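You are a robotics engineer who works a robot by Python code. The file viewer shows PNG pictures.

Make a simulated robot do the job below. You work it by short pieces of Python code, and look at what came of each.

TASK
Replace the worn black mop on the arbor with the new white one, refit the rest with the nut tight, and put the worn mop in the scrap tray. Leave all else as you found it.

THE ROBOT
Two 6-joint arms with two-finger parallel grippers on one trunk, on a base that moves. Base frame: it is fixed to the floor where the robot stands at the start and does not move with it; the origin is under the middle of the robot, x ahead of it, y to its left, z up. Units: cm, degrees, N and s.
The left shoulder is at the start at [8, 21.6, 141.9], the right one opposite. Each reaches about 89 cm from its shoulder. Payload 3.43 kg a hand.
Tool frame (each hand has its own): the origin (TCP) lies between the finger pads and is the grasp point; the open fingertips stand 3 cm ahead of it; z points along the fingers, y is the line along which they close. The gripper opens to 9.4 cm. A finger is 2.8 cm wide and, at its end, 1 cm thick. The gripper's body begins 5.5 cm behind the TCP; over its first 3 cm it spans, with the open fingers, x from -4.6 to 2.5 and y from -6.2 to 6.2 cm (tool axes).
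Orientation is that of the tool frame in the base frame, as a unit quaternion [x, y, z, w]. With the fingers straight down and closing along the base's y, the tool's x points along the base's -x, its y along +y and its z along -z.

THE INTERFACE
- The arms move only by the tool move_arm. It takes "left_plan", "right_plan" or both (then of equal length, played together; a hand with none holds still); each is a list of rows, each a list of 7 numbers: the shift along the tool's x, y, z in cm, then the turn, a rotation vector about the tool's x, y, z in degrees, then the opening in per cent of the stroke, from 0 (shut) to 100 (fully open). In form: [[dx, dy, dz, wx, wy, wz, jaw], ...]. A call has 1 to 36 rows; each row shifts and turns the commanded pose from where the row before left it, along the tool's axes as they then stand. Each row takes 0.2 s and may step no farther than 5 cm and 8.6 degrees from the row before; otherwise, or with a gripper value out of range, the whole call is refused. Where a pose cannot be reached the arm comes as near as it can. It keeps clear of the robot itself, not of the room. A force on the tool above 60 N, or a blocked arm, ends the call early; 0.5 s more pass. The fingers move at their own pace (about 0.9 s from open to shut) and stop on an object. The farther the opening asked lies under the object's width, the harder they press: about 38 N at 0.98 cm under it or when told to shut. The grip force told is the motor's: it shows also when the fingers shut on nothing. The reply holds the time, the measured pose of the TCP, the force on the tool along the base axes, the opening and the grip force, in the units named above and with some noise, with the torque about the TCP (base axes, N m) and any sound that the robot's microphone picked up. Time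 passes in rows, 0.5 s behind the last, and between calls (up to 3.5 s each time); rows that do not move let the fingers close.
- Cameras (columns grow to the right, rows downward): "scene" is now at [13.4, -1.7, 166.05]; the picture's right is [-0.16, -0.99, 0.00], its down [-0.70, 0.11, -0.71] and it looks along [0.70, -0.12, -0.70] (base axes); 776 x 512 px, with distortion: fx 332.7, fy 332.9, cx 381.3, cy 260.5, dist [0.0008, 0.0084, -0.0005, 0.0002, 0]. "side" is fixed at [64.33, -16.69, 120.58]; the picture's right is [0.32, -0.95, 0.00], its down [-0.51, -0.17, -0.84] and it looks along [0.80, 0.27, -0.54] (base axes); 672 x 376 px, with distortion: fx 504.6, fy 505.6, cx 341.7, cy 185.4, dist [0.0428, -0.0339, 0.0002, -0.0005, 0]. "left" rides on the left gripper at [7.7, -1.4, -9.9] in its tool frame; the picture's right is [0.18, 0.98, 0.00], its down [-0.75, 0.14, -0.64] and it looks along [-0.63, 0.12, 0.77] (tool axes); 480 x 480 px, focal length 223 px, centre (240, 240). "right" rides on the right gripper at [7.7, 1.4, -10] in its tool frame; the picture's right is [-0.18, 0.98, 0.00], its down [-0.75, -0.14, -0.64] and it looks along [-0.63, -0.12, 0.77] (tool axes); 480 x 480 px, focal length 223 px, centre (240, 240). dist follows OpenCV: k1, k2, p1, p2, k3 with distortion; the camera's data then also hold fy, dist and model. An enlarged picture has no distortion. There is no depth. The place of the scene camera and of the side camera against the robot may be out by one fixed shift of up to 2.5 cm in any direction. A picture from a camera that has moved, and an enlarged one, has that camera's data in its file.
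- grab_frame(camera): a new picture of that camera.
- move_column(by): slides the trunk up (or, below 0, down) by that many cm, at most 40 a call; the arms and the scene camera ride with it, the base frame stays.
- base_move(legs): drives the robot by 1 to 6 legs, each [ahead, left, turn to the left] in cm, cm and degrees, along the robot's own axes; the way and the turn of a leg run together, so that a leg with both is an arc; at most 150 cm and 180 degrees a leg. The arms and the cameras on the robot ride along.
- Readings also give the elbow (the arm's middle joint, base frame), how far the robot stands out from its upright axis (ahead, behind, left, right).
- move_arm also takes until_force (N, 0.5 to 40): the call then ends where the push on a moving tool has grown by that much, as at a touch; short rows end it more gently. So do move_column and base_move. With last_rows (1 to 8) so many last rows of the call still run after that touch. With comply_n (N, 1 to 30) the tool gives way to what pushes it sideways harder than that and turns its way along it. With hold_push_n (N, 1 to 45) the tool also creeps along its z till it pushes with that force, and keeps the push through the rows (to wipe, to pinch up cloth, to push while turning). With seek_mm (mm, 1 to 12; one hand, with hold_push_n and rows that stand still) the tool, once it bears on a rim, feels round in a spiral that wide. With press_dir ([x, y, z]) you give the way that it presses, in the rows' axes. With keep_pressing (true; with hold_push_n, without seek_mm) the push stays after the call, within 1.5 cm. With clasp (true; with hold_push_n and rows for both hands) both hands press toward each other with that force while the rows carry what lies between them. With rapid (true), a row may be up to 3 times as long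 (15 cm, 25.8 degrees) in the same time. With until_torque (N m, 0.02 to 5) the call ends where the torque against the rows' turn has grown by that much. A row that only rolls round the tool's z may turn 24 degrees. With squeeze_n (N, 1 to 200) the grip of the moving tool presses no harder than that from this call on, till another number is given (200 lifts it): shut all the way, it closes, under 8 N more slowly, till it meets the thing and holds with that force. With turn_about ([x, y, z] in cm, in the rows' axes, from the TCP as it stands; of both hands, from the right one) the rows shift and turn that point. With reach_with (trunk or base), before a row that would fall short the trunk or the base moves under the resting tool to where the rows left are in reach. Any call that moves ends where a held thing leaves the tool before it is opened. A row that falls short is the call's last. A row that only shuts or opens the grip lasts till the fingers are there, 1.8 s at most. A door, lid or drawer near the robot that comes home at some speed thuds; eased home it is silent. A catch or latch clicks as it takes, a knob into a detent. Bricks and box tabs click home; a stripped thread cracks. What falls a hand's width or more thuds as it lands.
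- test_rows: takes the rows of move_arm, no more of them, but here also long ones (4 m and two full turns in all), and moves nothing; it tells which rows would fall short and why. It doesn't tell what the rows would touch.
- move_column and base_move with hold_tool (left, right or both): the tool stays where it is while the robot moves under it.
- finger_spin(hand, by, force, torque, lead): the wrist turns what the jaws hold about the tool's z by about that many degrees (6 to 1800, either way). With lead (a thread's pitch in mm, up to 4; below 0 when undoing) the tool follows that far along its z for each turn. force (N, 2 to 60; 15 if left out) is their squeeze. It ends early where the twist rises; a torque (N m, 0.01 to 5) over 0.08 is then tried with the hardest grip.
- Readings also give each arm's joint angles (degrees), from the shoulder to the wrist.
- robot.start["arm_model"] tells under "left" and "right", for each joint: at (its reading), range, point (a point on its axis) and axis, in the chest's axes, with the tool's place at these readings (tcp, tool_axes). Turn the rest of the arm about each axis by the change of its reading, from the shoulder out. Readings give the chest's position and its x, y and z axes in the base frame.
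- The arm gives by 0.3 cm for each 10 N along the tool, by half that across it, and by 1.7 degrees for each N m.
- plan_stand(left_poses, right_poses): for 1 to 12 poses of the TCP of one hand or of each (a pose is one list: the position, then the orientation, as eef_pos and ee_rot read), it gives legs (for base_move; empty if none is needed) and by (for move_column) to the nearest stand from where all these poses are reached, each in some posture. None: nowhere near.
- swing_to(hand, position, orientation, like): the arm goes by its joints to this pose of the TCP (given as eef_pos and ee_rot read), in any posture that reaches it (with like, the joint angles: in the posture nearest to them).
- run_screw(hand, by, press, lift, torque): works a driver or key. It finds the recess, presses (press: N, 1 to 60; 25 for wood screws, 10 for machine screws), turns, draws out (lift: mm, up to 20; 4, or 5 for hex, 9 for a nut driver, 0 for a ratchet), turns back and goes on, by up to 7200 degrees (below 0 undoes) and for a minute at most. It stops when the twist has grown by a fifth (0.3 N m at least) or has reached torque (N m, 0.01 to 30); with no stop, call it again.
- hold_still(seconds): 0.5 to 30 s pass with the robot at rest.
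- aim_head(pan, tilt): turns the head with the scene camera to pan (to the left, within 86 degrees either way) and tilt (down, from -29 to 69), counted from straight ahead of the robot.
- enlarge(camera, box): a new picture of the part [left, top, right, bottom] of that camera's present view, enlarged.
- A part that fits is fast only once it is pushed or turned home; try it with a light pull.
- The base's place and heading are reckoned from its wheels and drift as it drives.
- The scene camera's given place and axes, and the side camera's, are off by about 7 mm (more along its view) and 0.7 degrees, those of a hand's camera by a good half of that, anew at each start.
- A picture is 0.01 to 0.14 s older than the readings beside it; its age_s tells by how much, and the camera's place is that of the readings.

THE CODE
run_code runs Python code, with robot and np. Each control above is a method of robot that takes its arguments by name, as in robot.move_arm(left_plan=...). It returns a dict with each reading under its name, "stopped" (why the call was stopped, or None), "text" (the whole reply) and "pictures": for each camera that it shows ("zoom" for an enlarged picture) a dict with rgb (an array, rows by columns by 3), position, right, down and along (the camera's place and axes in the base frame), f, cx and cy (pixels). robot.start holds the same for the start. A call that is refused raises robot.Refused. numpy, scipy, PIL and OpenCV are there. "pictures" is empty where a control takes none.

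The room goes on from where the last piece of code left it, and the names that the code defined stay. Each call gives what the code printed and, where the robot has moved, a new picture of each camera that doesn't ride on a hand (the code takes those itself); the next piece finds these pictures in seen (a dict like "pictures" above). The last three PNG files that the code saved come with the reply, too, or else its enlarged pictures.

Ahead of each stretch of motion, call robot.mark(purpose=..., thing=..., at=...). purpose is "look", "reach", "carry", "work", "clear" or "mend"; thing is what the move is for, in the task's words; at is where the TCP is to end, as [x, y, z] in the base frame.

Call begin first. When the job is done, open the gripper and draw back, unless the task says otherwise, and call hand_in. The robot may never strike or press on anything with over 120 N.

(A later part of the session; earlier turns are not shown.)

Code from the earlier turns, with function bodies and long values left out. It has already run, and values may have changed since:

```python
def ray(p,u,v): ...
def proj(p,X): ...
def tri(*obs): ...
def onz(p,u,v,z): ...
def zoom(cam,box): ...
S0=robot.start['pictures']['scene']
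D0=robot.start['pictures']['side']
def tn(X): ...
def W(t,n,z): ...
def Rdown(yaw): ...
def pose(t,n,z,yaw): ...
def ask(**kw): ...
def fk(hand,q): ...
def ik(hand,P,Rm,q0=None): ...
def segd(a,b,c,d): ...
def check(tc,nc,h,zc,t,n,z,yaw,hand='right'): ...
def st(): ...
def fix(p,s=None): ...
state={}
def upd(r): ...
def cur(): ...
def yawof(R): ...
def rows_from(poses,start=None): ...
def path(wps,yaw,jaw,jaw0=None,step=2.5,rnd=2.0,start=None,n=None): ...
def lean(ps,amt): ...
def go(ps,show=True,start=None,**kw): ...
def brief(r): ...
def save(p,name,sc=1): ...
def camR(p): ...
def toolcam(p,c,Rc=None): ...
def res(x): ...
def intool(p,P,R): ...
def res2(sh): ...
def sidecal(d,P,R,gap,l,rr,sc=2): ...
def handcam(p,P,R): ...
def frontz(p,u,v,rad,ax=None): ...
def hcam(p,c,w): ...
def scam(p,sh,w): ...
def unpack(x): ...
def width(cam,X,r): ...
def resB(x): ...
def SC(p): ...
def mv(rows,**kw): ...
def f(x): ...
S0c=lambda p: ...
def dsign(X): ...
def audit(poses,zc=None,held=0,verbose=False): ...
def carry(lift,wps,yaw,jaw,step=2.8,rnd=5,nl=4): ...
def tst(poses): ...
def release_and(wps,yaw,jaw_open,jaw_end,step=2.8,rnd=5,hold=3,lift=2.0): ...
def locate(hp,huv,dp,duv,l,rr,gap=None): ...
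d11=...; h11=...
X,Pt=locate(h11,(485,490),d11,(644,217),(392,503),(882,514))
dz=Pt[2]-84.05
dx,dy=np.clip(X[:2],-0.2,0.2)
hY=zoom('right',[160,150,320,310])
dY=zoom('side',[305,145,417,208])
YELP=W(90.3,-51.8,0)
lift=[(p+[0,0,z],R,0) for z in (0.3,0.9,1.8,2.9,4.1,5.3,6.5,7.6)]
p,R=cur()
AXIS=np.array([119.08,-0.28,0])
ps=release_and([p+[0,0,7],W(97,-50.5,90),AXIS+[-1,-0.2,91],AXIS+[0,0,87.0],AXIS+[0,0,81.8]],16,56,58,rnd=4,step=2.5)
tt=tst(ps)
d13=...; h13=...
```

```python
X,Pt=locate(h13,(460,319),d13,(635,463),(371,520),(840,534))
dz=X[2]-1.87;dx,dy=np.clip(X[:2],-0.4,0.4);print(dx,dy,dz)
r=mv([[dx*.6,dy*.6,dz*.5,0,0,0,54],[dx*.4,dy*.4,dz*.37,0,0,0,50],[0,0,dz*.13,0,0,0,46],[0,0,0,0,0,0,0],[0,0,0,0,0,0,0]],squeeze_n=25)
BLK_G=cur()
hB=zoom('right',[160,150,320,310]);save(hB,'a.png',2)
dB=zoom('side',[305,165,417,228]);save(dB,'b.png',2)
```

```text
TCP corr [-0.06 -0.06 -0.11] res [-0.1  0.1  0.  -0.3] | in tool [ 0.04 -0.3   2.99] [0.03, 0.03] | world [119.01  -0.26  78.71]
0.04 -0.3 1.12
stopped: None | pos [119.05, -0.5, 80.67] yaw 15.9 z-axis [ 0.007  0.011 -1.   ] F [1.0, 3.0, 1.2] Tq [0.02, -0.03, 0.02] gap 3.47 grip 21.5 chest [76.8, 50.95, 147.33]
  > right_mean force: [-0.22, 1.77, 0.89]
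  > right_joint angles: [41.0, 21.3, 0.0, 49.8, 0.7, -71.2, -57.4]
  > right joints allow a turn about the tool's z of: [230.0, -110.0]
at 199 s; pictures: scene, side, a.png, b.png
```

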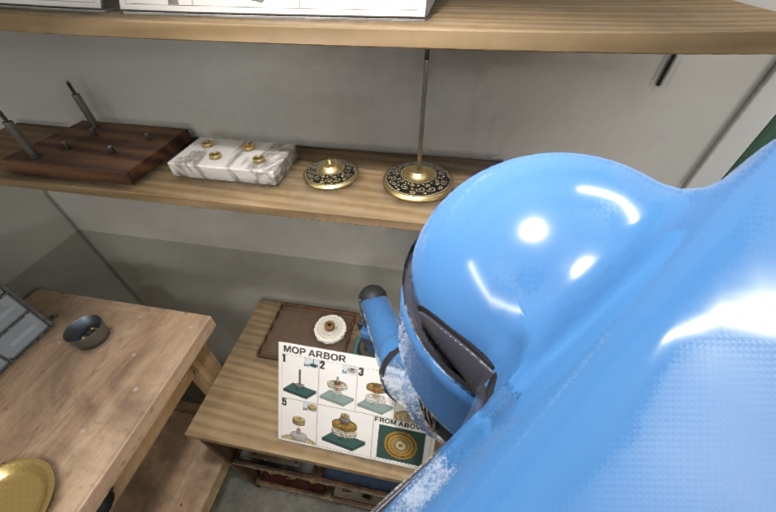

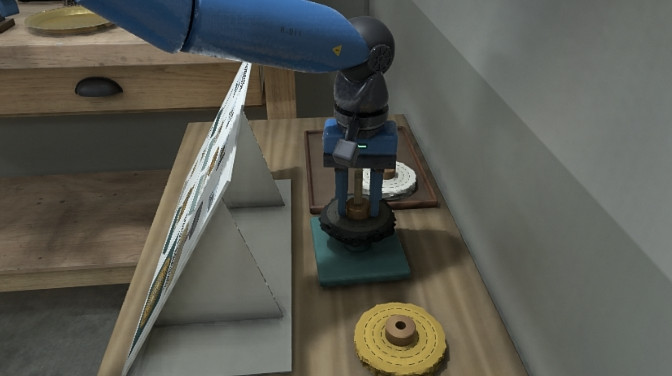

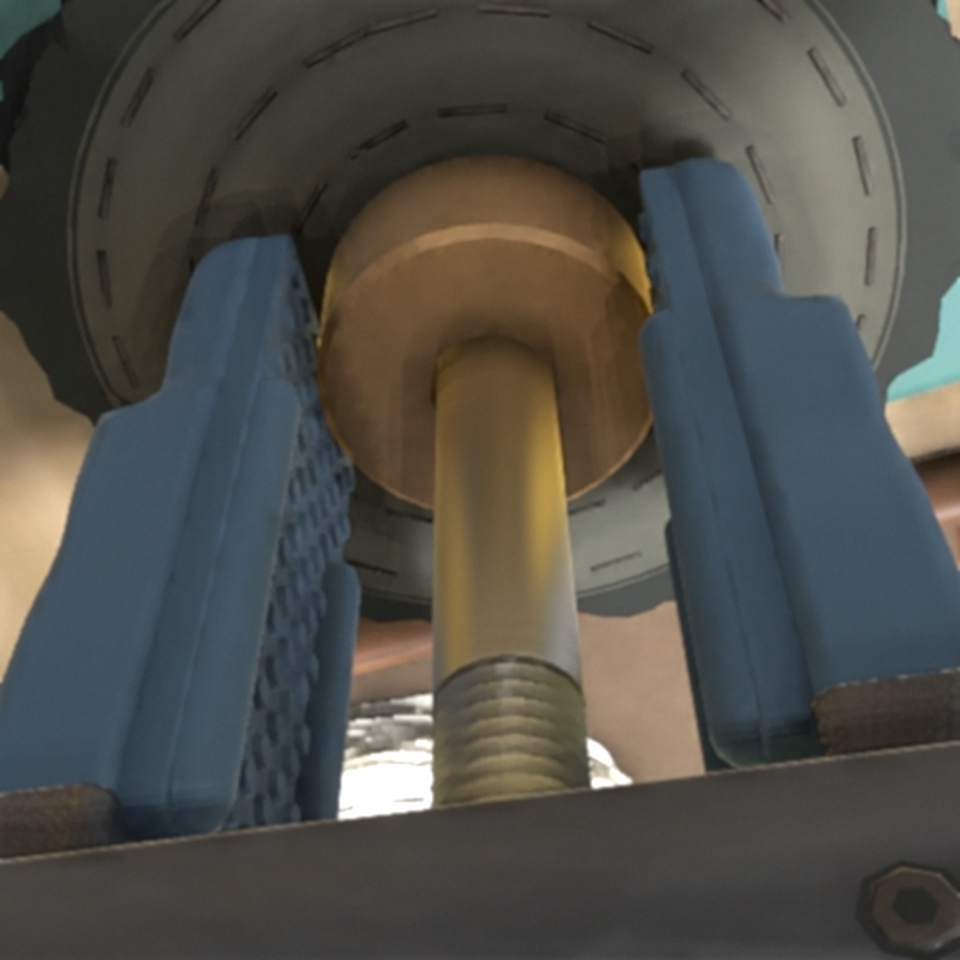

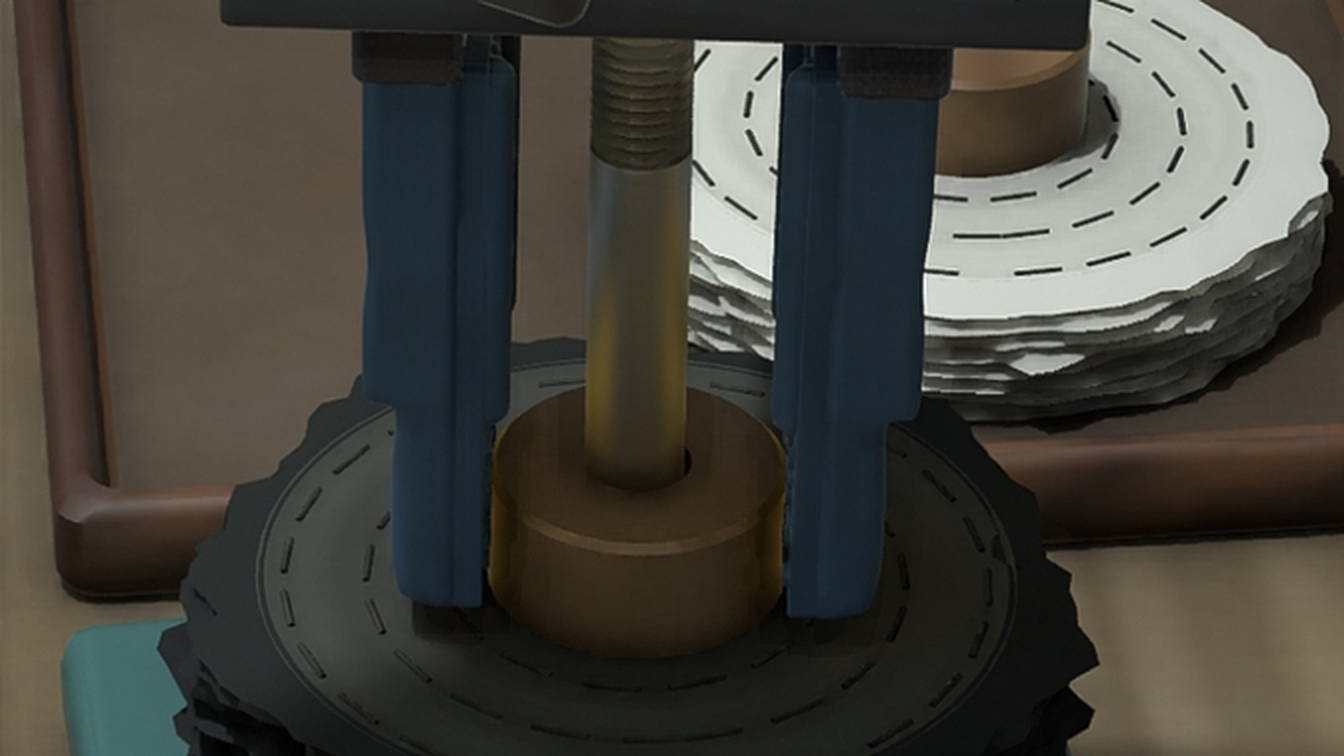

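```python
GREY=W(73.8,-50.2,0)
p=np.array([119.05,-0.42,80.62]);R=Rdown(15.9);start=(p,R)
lift=[(p+[-0.03,0.1,z],R,0) for z in (0.3,0.9,1.8,2.9,4.2,5.5,6.8,8.1,9.4,10.6,11.5)]
ps=lift+path([p+[-0.3,-0.1,12.4],W(82,-50,91),GREY+[0,0,84],GREY+[0,0,79.8]],16,0,start=lift[-1][:2],rnd=6,step=2.8)
audit(ps,held=5.5);tt=robot.test_rows(right_plan=rows_from(ps,start))['text'];print(tt);print([tn(x[0]).tolist() for x in ps[10:]])
if 'short' not in tt:
    robot.mark(purpose='carry',thing='worn black mop',at=list((GREY+[0,0,75.7]).round(1)))
    r=go(ps,start=start)
    h14=robot.grab_frame(camera='right')['pictures']['right'];save(h14,'a.png',2)
    d14=zoom('side',[300,150,424,290]);save(d14,'b.png',2)
```

```text
n 30 max err 0.00 | min forearm 5.1 body 5.6 wall 8.5 | j1 max 86, elbow min 47, pitch min -97, roll -102..-57
every row is in reach
[[108.6, -48.7, 92.1], [107.8, -48.8, 92.8], [106.3, -48.9, 92.8], [104.5, -48.9, 92.7], [102.5, -49.0, 92.6], [100.2, -49.2, 92.4], [97.8, -49.3, 92.2], [95.2, -49.4, 92.0], [92.5, -49.5, 91.8], [89.8, -49.6, 91.6], [87.0, -49.8, 91.4], [84.3, -49.9, 90.8], [81.8, -50.0, 89.9], [79.5, -50.1, 88.7], [77.6, -50.1, 87.2], [75.9, -50.1, 85.7], [74.6, -50.2, 84.1], [73.9, -50.2, 82.5], [73.8, -50.2, 81.0], [73.8, -50.2, 79.8]]
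stopped: None | pos [87.89, -15.98, 79.84] yaw 16.4 z-axis [ 0.006  0.001 -1.   ] F [-0.8, 0.3, -0.1] Tq [-0.01, 0.0, 0.03] gap 3.45 grip 21.7 chest [76.77, 50.88, 147.33]
  > right_joint angles: [85.6, 22.3, 0.0, 46.5, 0.3, -68.8, -102.5]
  > right joints allow a turn about the tool's z of: [270.0, -70.0]
at 206 s; pictures: scene, side, a.png, b.png
```

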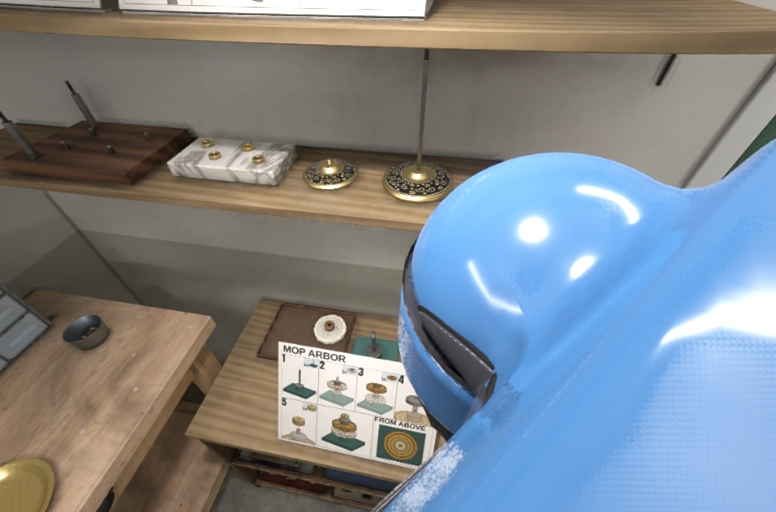

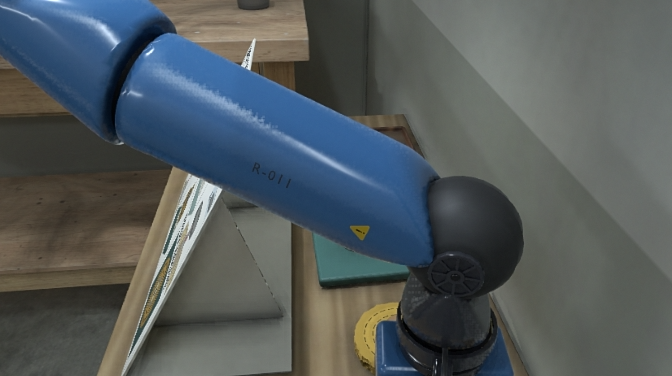

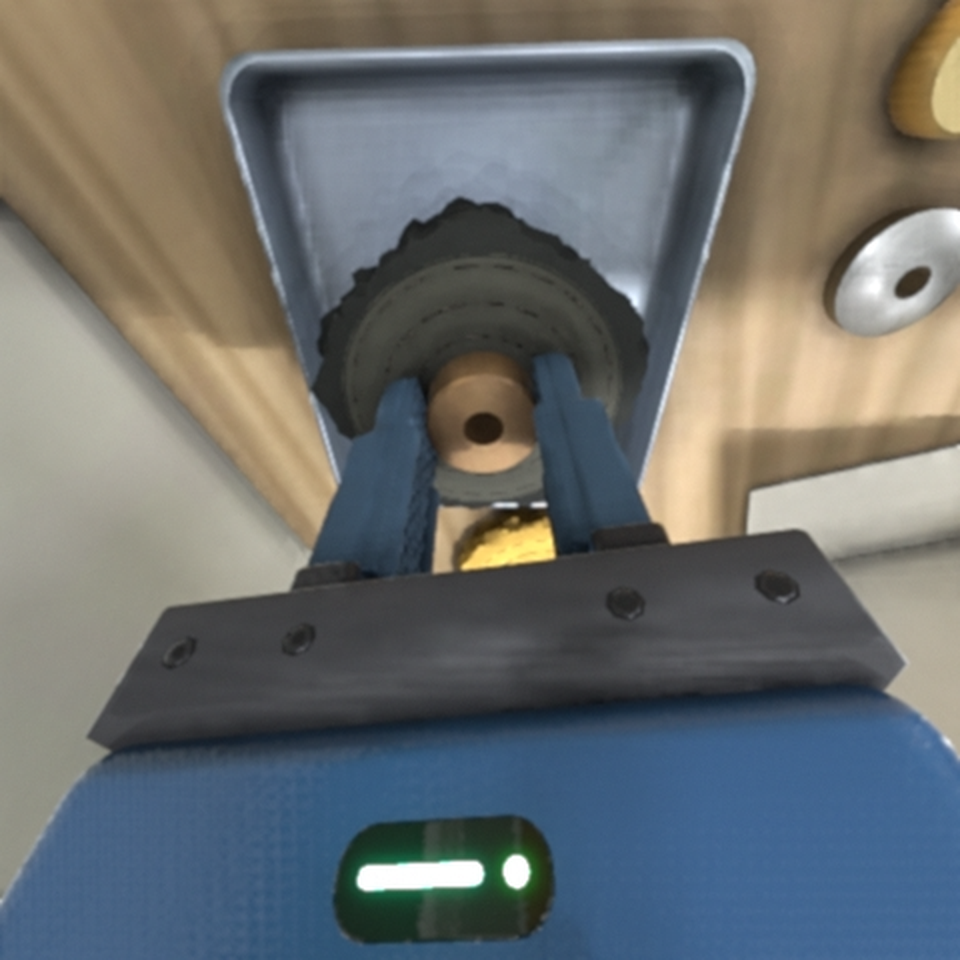

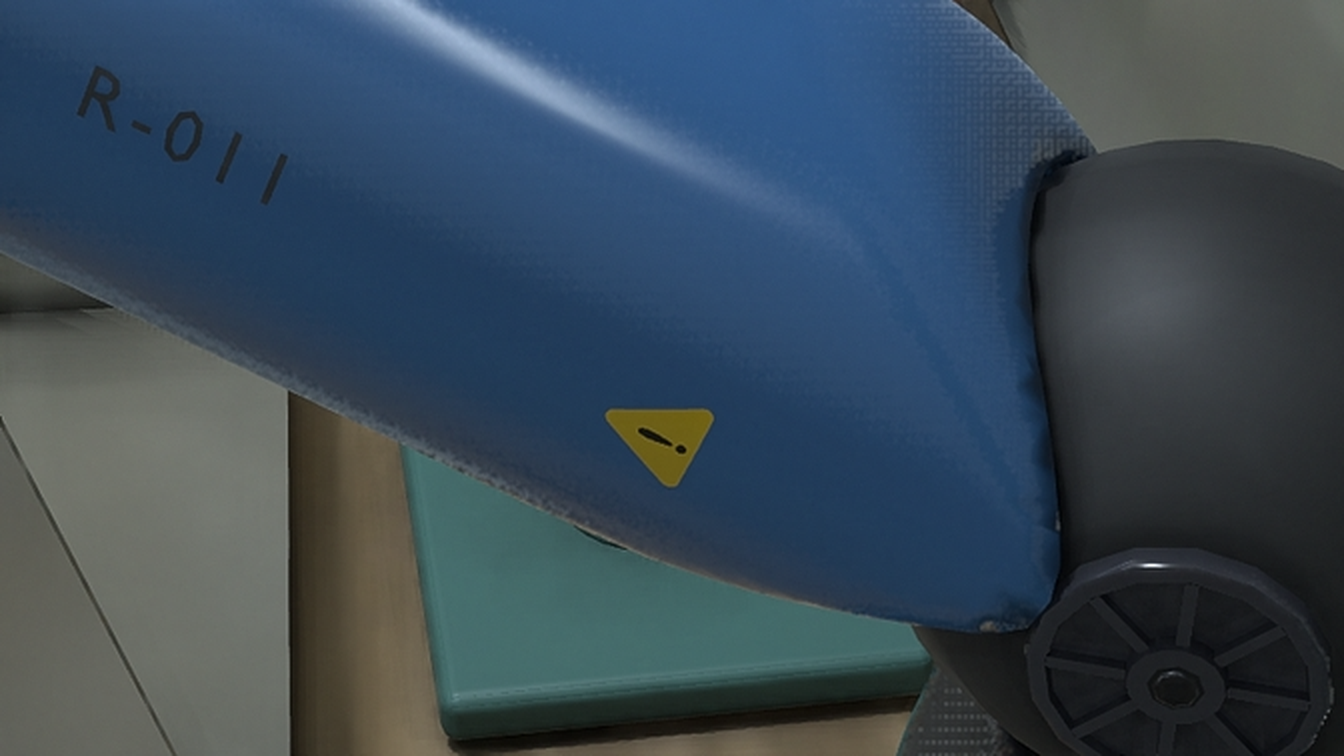

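```python
P,R=cur();hc=handcam(h14,P,R)
for uv in [(490,45),(228,100),(333,480),(752,80),(643,480),(520,506)]:
    X=onz(hc,uv[0]/2,uv[1]/2,72.6);print(uv,tn(X),R.inv().apply(X-P).round(1))
ps=path([GREY+[0,0,77.0]],16,0,n=4)
print(tst(ps+[(GREY+[0,0,75.0],Rdown(16),0)]));audit([(GREY+[0,0,75.3],Rdown(16),0)])
```

```text
(490, 45) [ 65.6 -47.4  72.6] [8.5 1.8 7.2]
(228, 100) [ 64.4 -54.9  72.6] [ 8.8 -5.8  7.2]
(333, 480) [ 77.9 -59.4  72.6] [-5.3 -8.4  7.3]
(752, 80) [ 68.6 -40.7  72.6] [6.5 8.9 7.2]
(643, 480) [ 82.7 -44.8  72.6] [-8.1  6.7  7.3]
(520, 506) [ 82.5 -51.1  72.6] [-8.7  0.5  7.3]
right hand would fall short: row 5 (row 5: the arm is stretched; short by 1.0 cm and 0.0 degrees; the last pose is in reach with the trunk moved by -10.0 cm; with reach_with the robot looks for a place from which the rows are in reach)
n 1 max err 0.16 | min forearm 10.4 body 11.6 wall 8.5 | j1 max 86, elbow min 12, pitch min -48, roll -102..-102
at 206 s; pictures: scene, side
```

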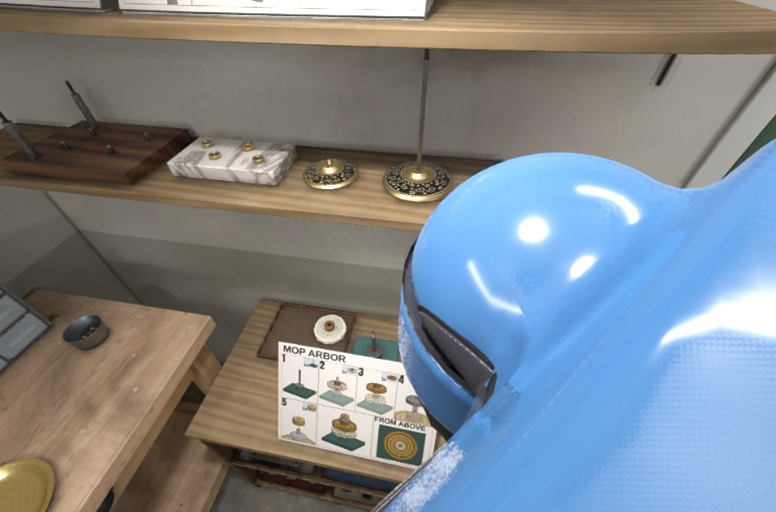

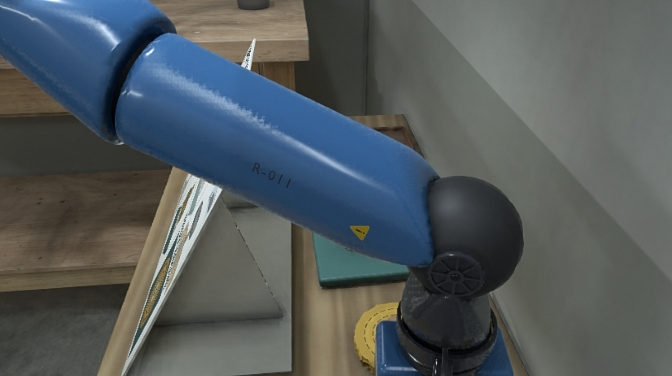

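```python
r=upd(robot.move_column(by=-4.8,until_force=3));brief(r)
h15=robot.grab_frame(camera='right')['pictures']['right'];save(h15,'a.png',2)
X,e=tri((S0c(S0),278,163),(SC(D0),308,38));print('bench corner',tn(X),e,'left hand',tn(state['left_eef_pos']))
WH=np.array([138.09,0.16,0])
for zc in (129,128,127,126,125,124):
    print(zc,end=' ');audit([(WH+[0,0,75.8],Rdown(16),0)],zc=zc)
```

```text
stopped: the force on the tool changed by as much as was asked; the commanded pose is now the measured one | pos [87.87, -16.09, 75.79] yaw 16.3 z-axis [ 0.006  0.001 -1.   ] F [0.7, -0.5, -1.6] Tq [0.04, 0.01, 0.0] gap 3.45 grip 21.6 chest [76.77, 50.94, 143.5]
  > right_joint angles: [85.6, 22.7, 0.0, 45.8, 0.3, -68.6, -102.4]
  > stopped: the force on the tool changed by as much as was asked; the commanded pose is now the measured one
bench corner [158.1 -43.8  87.4] [0.23, 0.23] left hand [143.9  10.4  96.9]
129 n 1 max err 0.63 | min forearm 4.0 body 12.6 wall 2.7 | j1 max 28, elbow min 12, pitch min -68, roll -45..-45
128 n 1 max err 0.23 | min forearm 3.8 body 12.6 wall 2.7 | j1 max 28, elbow min 12, pitch min -69, roll -45..-45
127 n 1 max err 0.00 | min forearm 2.0 body 12.6 wall 2.7 | j1 max 28, elbow min 21, pitch min -74, roll -45..-45
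126 n 1 max err 0.00 | min forearm 0.5 body 12.6 wall 2.7 | j1 max 28, elbow min 28, pitch min -79, roll -45..-45
125 n 1 max err 0.00 | min forearm -0.7 body 12.6 wall 2.7 | j1 max 28, elbow min 33, pitch min -82, roll -45..-45
124 n 1 max err 0.00 | min forearm -1.8 body 12.6 wall 2.7 | j1 max 28, elbow min 36, pitch min -85, roll -45..-45
at 209 s; pictures: scene, side, a.png
```

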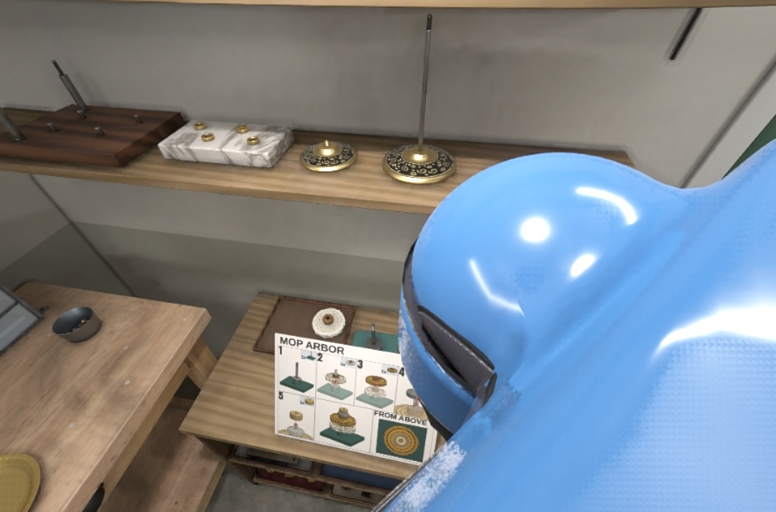

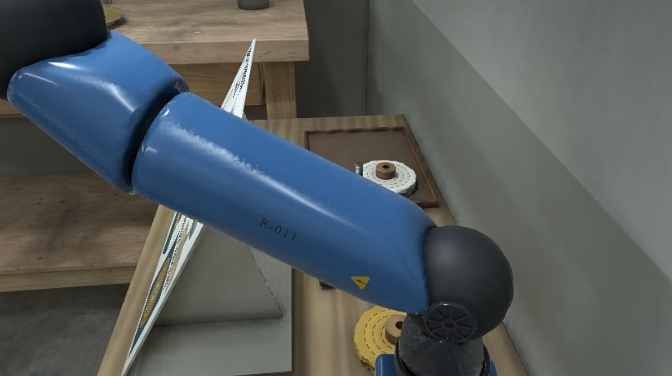

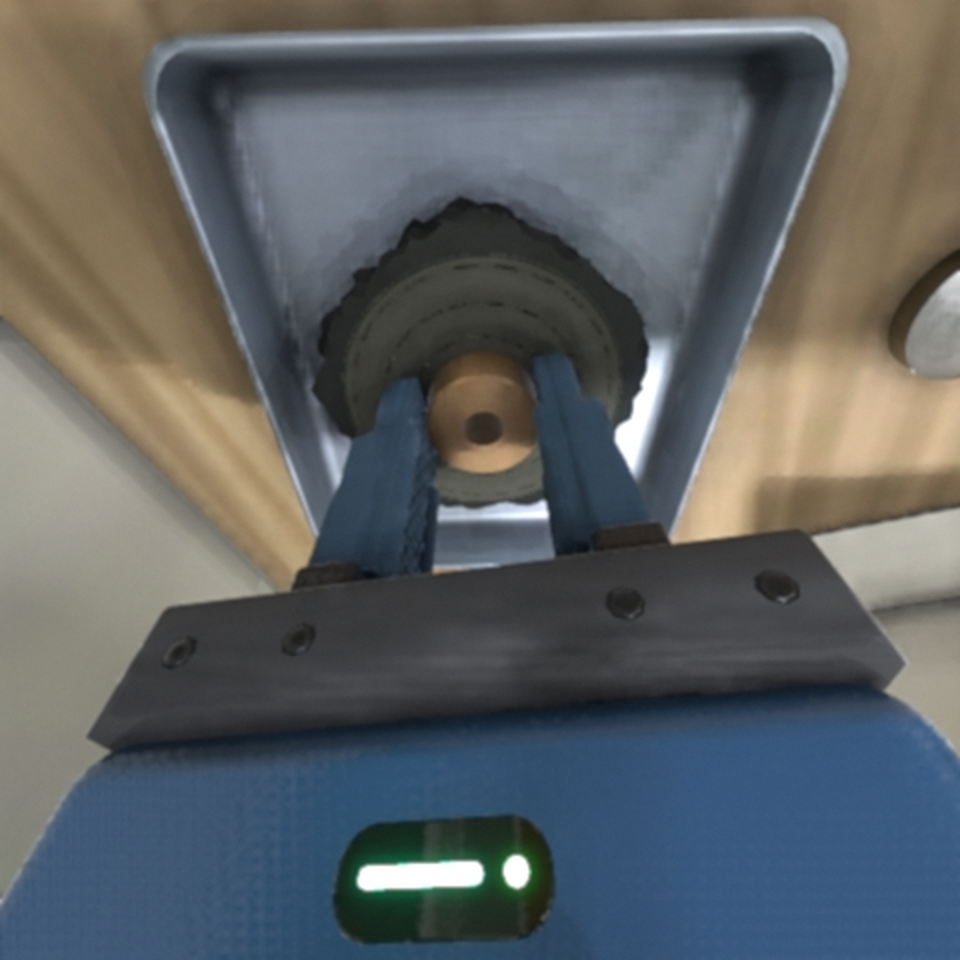

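```python
p,R=cur()
ps=release_and([p+[0,0,7.5],W(84,-50,89.5),W(100,-52,92),WH+[0,0,92.3]],16,56,58,rnd=5,step=2.9)
audit(ps);tt=tst(ps);print(tt);print([tn(x[0]).tolist() for x in ps[5:]])
if 'short' not in tt:
    robot.mark(purpose='clear',thing='worn black mop',at=list((p+[0,0,2]).round(1)))
    robot.mark(purpose='reach',thing='new white mop',at=[138.1,0.16,75.8])
    r=go(ps)
    h16=zoom('right',[180,70,300,190]);save(h16,'a.png',2)
    d16=zoom('side',[305,140,429,280]);save(d16,'b.png',2)
```

```text
n 31 max err 0.00 | min forearm 5.6 body 9.4 wall 2.7 | j1 max 86, elbow min 21, pitch min -101, roll -103..-45
every row is in reach
[[73.7, -50.4, 79.0], [73.7, -50.4, 80.4], [74.1, -50.4, 82.0], [75.1, -50.4, 83.6], [76.7, -50.3, 85.0], [78.6, -50.2, 86.3], [80.7, -50.2, 87.5], [83.1, -50.2, 88.6], [85.6, -50.3, 89.5], [88.3, -50.5, 90.2], [91.1, -50.9, 90.6], [93.9, -51.2, 91.1], [96.8, -51.6, 91.5], [99.7, -52.0, 91.8], [102.5, -52.4, 92.0], [105.3, -52.8, 92.1], [108.1, -53.2, 92.1], [110.8, -53.6, 92.1], [113.3, -54.0, 92.2], [115.7, -54.4, 92.2], [118.0, -54.8, 92.2], [120.1, -55.1, 92.2], [122.0, -55.4, 92.3], [123.6, -55.6, 92.3], [125.1, -55.8, 92.3], [126.2, -56.0, 92.3]]
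stopped: None | pos [138.11, 0.24, 92.43] yaw 15.7 z-axis [ 0.  0. -1.] F [-0.9, -0.5, 0.4] Tq [0.01, -0.04, 0.02] gap 5.38 grip 0.1 chest [76.79, 50.99, 143.49]
  > right_joint angles: [28.2, 52.6, 0.0, 23.0, 0.0, -75.6, -44.4]
  > right joints allow a turn about the tool's z of: [210.0, -120.0]
at 216 s; pictures: scene, side, a.png, b.png
```

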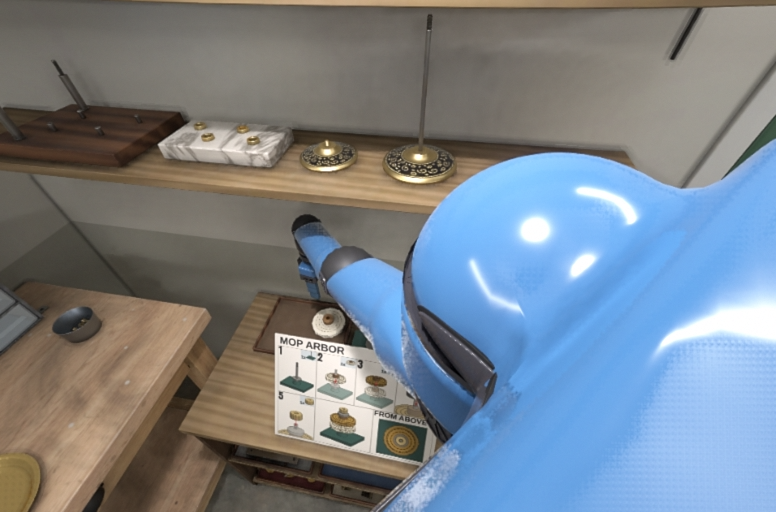

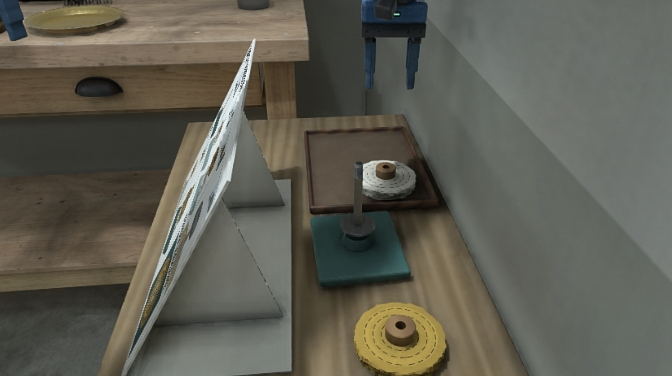

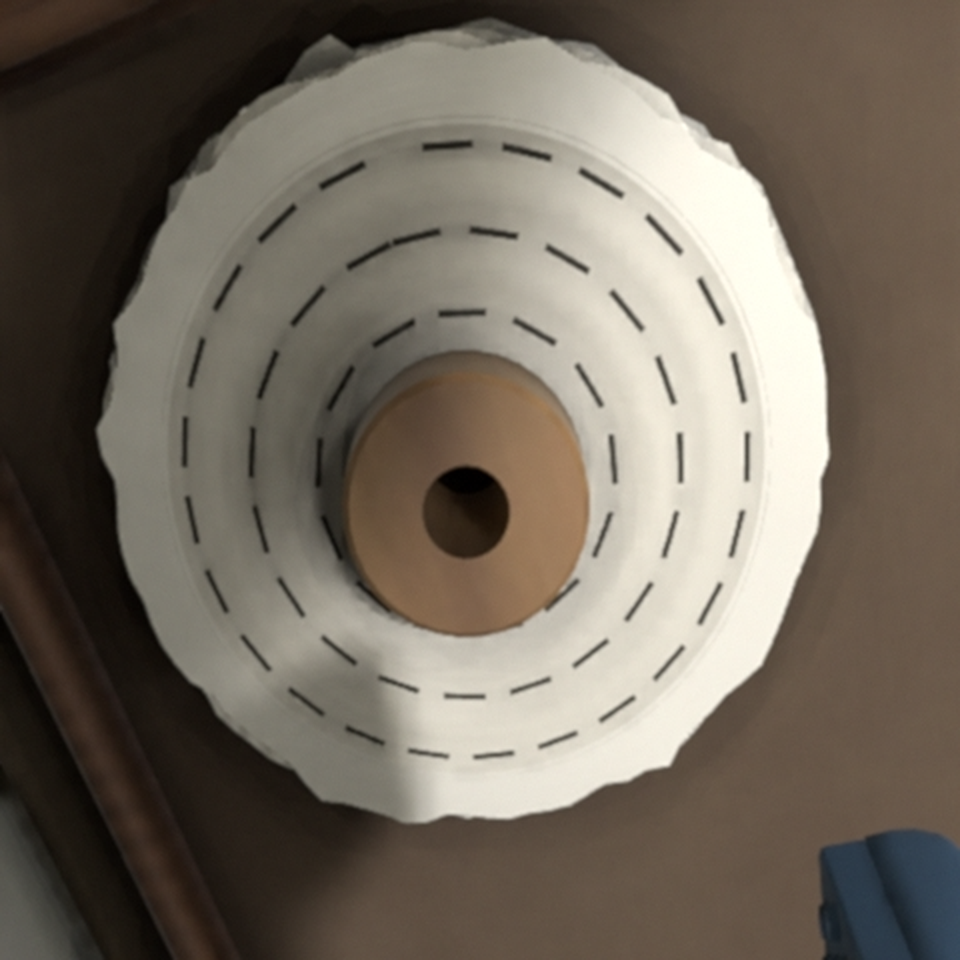

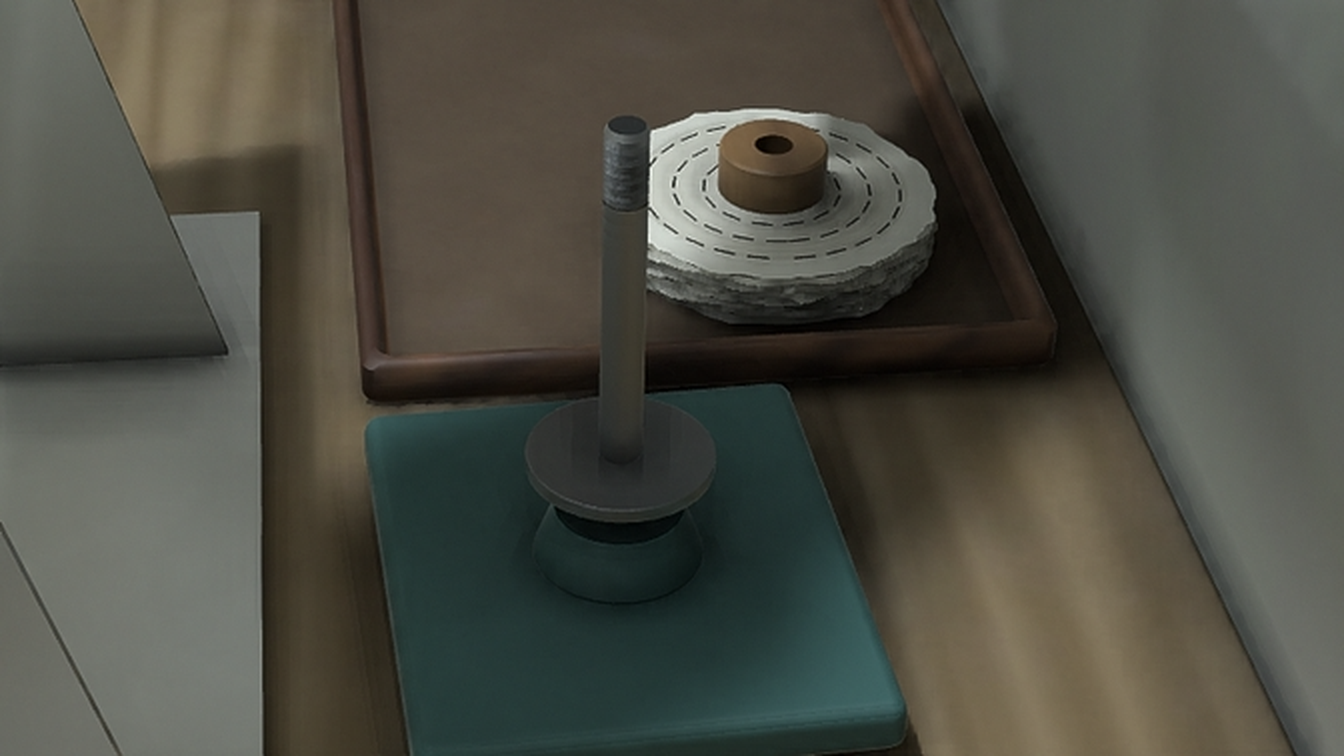

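```python
P,R=cur();X,e=tri((handcam(h16,P,R),466/2,512/2),(SC(d16),773/2,144/2));print(X,e,R.inv().apply(X-P).round(2))
r=upd(robot.move_column(by=-13.8));brief(r)
h17=zoom('right',[160,130,320,290]);save(h17,'a.png',2)
d17=zoom('side',[330,130,442,193]);save(d17,'b.png',2)
e17=zoom('side',[130,0,400,150]);save(e17,'c.png',2)
```

```text
[1.3794e+02 8.0000e-02 7.4030e+01] [0.08, 0.08] [ 0.21 -0.11 18.4 ]
stopped: None | pos [138.13, 0.4, 78.58] yaw 15.7 z-axis [ 0.  0. -1.] F [-0.2, -0.4, 0.3] Tq [0.02, 0.0, 0.04] gap 5.38 grip 0.1 chest [76.73, 50.91, 129.64]
  > right_joint angles: [28.2, 52.5, 0.0, 23.0, 0.0, -75.6, -44.4]
at 218 s; pictures: scene, side, a.png, b.png, c.png
```

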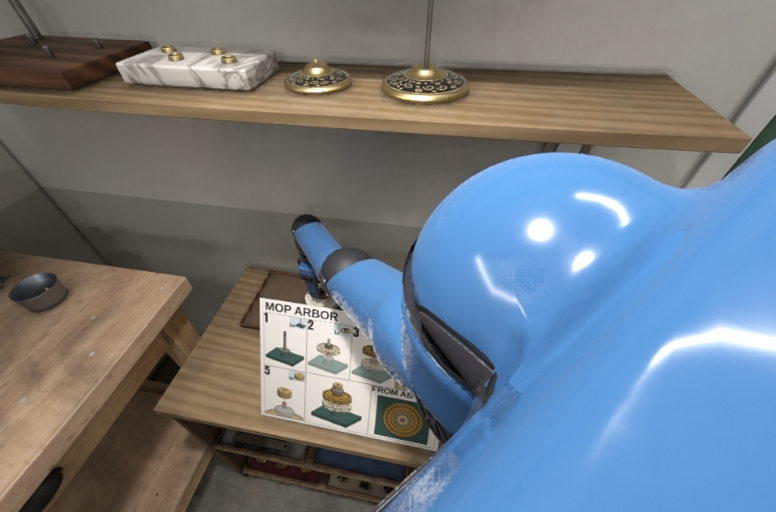

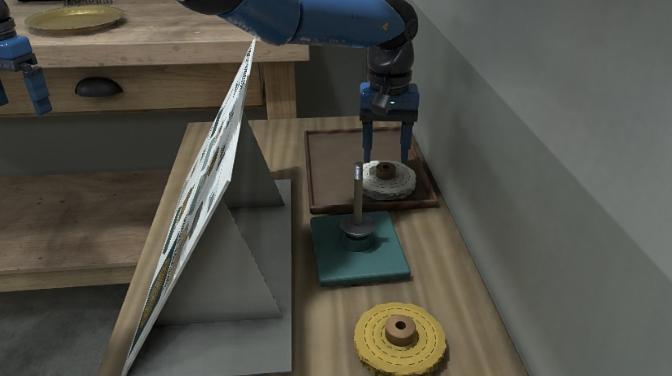

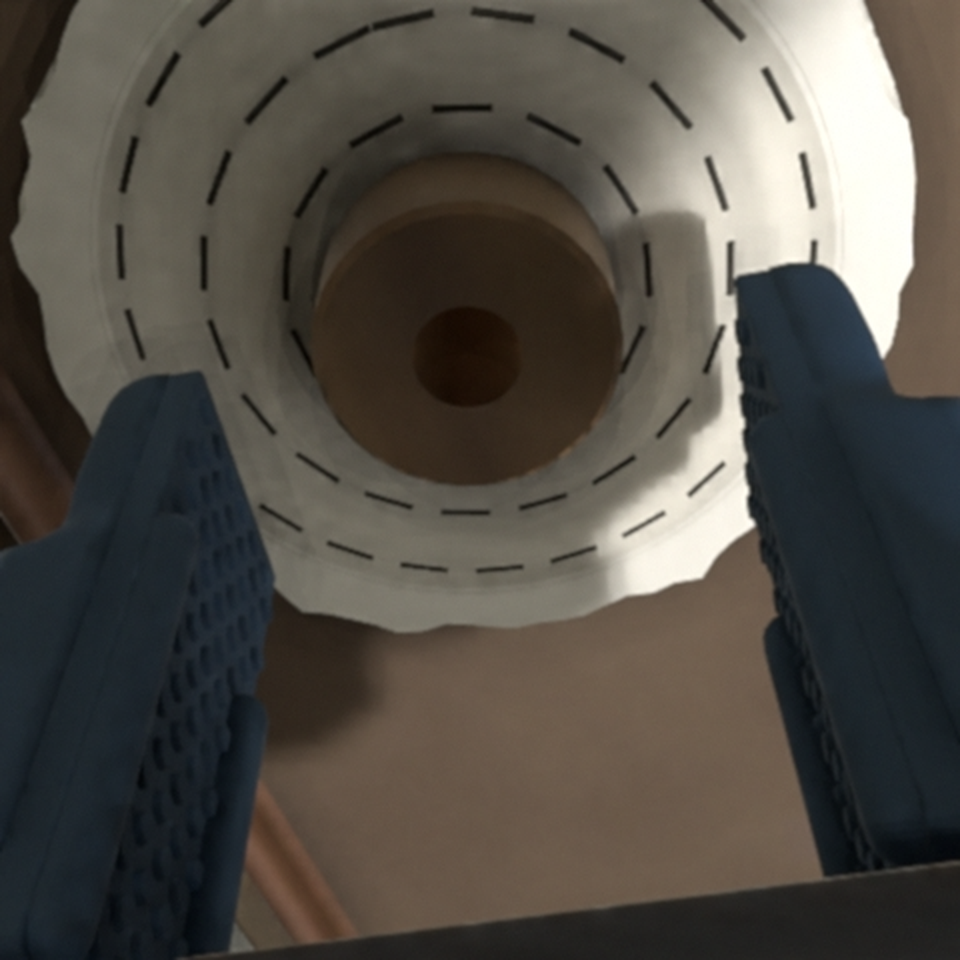

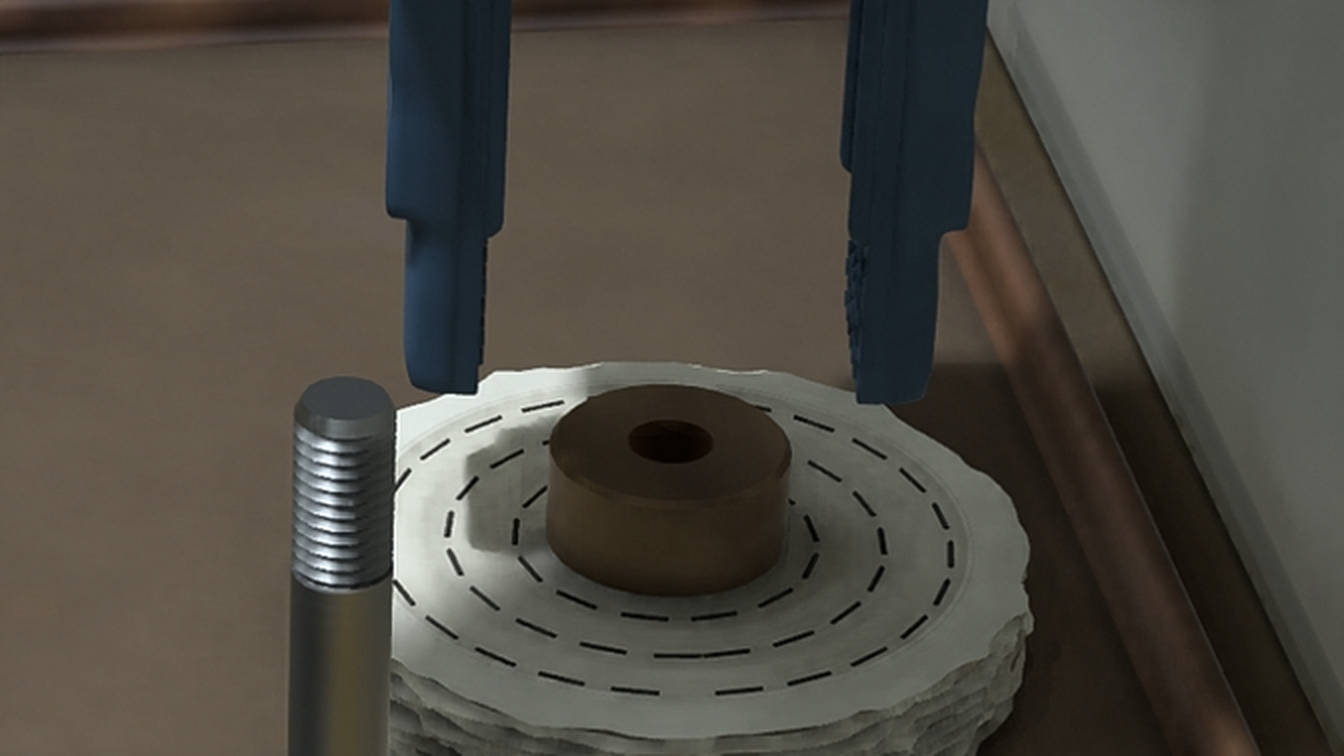

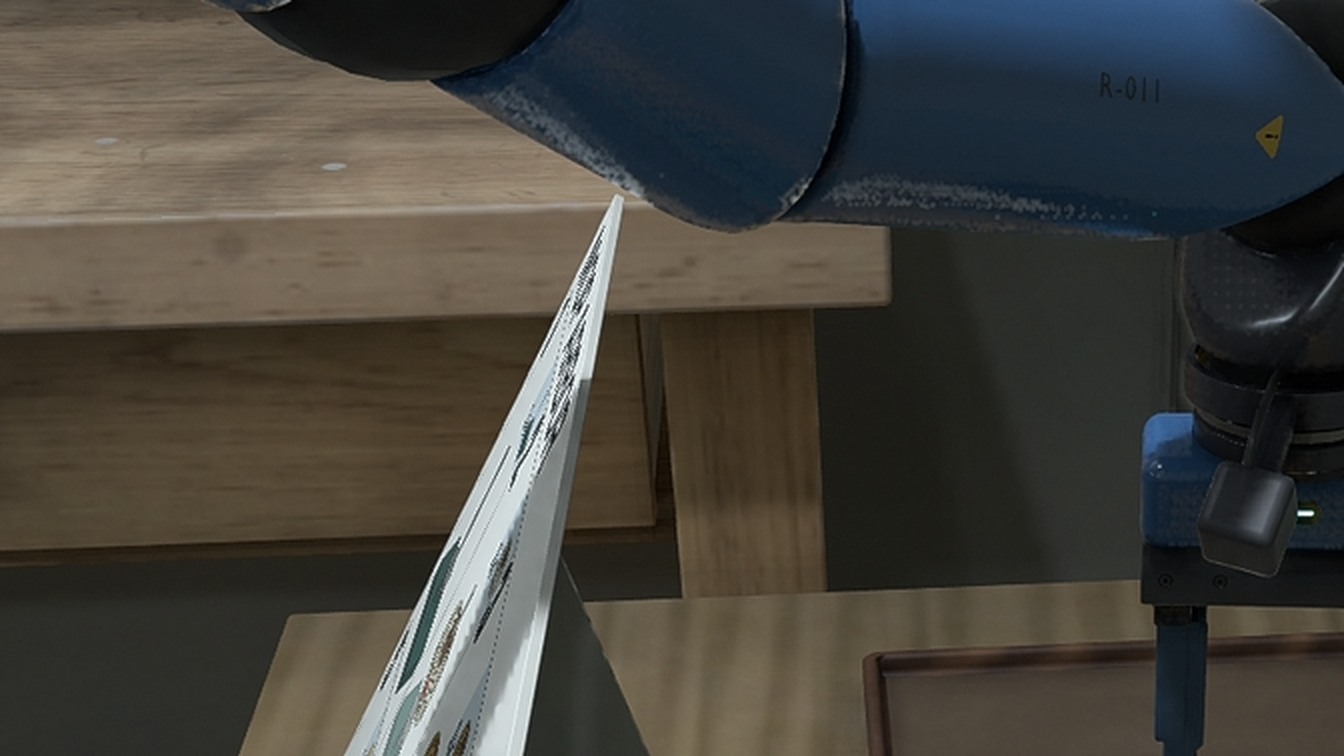

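```python
for z in (96.4,99,102,104): print(z,(proj(SC(e17),[W(t,-34.5,z) for t in (106,110,114)])*2).round(0).tolist())
X,Pt=locate(h17,(467,357),d17,(671,441),(476,393),(859,403))
```

```text
96.4 [[564.0, 500.0], [574.0, 435.0], [583.0, 377.0]]
99 [[552.0, 395.0], [563.0, 334.0], [573.0, 279.0]]
102 [[537.0, 267.0], [549.0, 211.0], [560.0, 162.0]]
104 [[527.0, 177.0], [540.0, 126.0], [552.0, 80.0]]
TCP corr [-0.09 -0.07 -0.15] res [ 0.3 -0.  -0.3 -0.4] | in tool [ 0.3  -0.15  4.35] [0.0, 0.0] | world [1.378e+02 1.000e-01 7.408e+01]
at 218 s; pictures: none, as the robot has not moved
```

```python
r=upd(robot.move_column(by=-2.5));brief(r)
r=mv([[0.18,-0.08,0,0,0,0,52],[0.1,-0.04,0,0,0,0,46],[0,0,0,0,0,0,0],[0,0,0,0,0,0,0]],squeeze_n=30)
WH_G=cur()
hWh=zoom('right',[160,150,320,310]);save(hWh,'a.png',2)
dWh=zoom('side',[330,140,442,203]);save(dWh,'b.png',2)
```

```text
stopped: None | pos [138.06, 0.36, 76.09] yaw 15.7 z-axis [ 0.  0. -1.] F [0.2, -0.2, 0.2] Tq [-0.04, 0.02, 0.01] gap 5.38 grip 0.0 chest [76.83, 50.93, 127.27]
  > right_joint angles: [28.2, 52.5, 0.0, 23.0, 0.0, -75.6, -44.4]
stopped: None | pos [137.78, -0.07, 75.93] yaw 15.7 z-axis [-0.002  0.002 -1.   ] F [-0.5, 0.4, 0.2] Tq [0.0, -0.01, 0.01] gap 3.51 grip 28.0 chest [76.87, 50.92, 127.26]
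  > right_mean force: [-0.36, 0.05, -0.14]
  > right_joint angles: [28.5, 52.2, 0.0, 23.6, 0.0, -75.9, -44.7]
  > right joints allow a turn about the tool's z of: [210.0, -120.0]
at 221 s; pictures: scene, side, a.png, b.png
```

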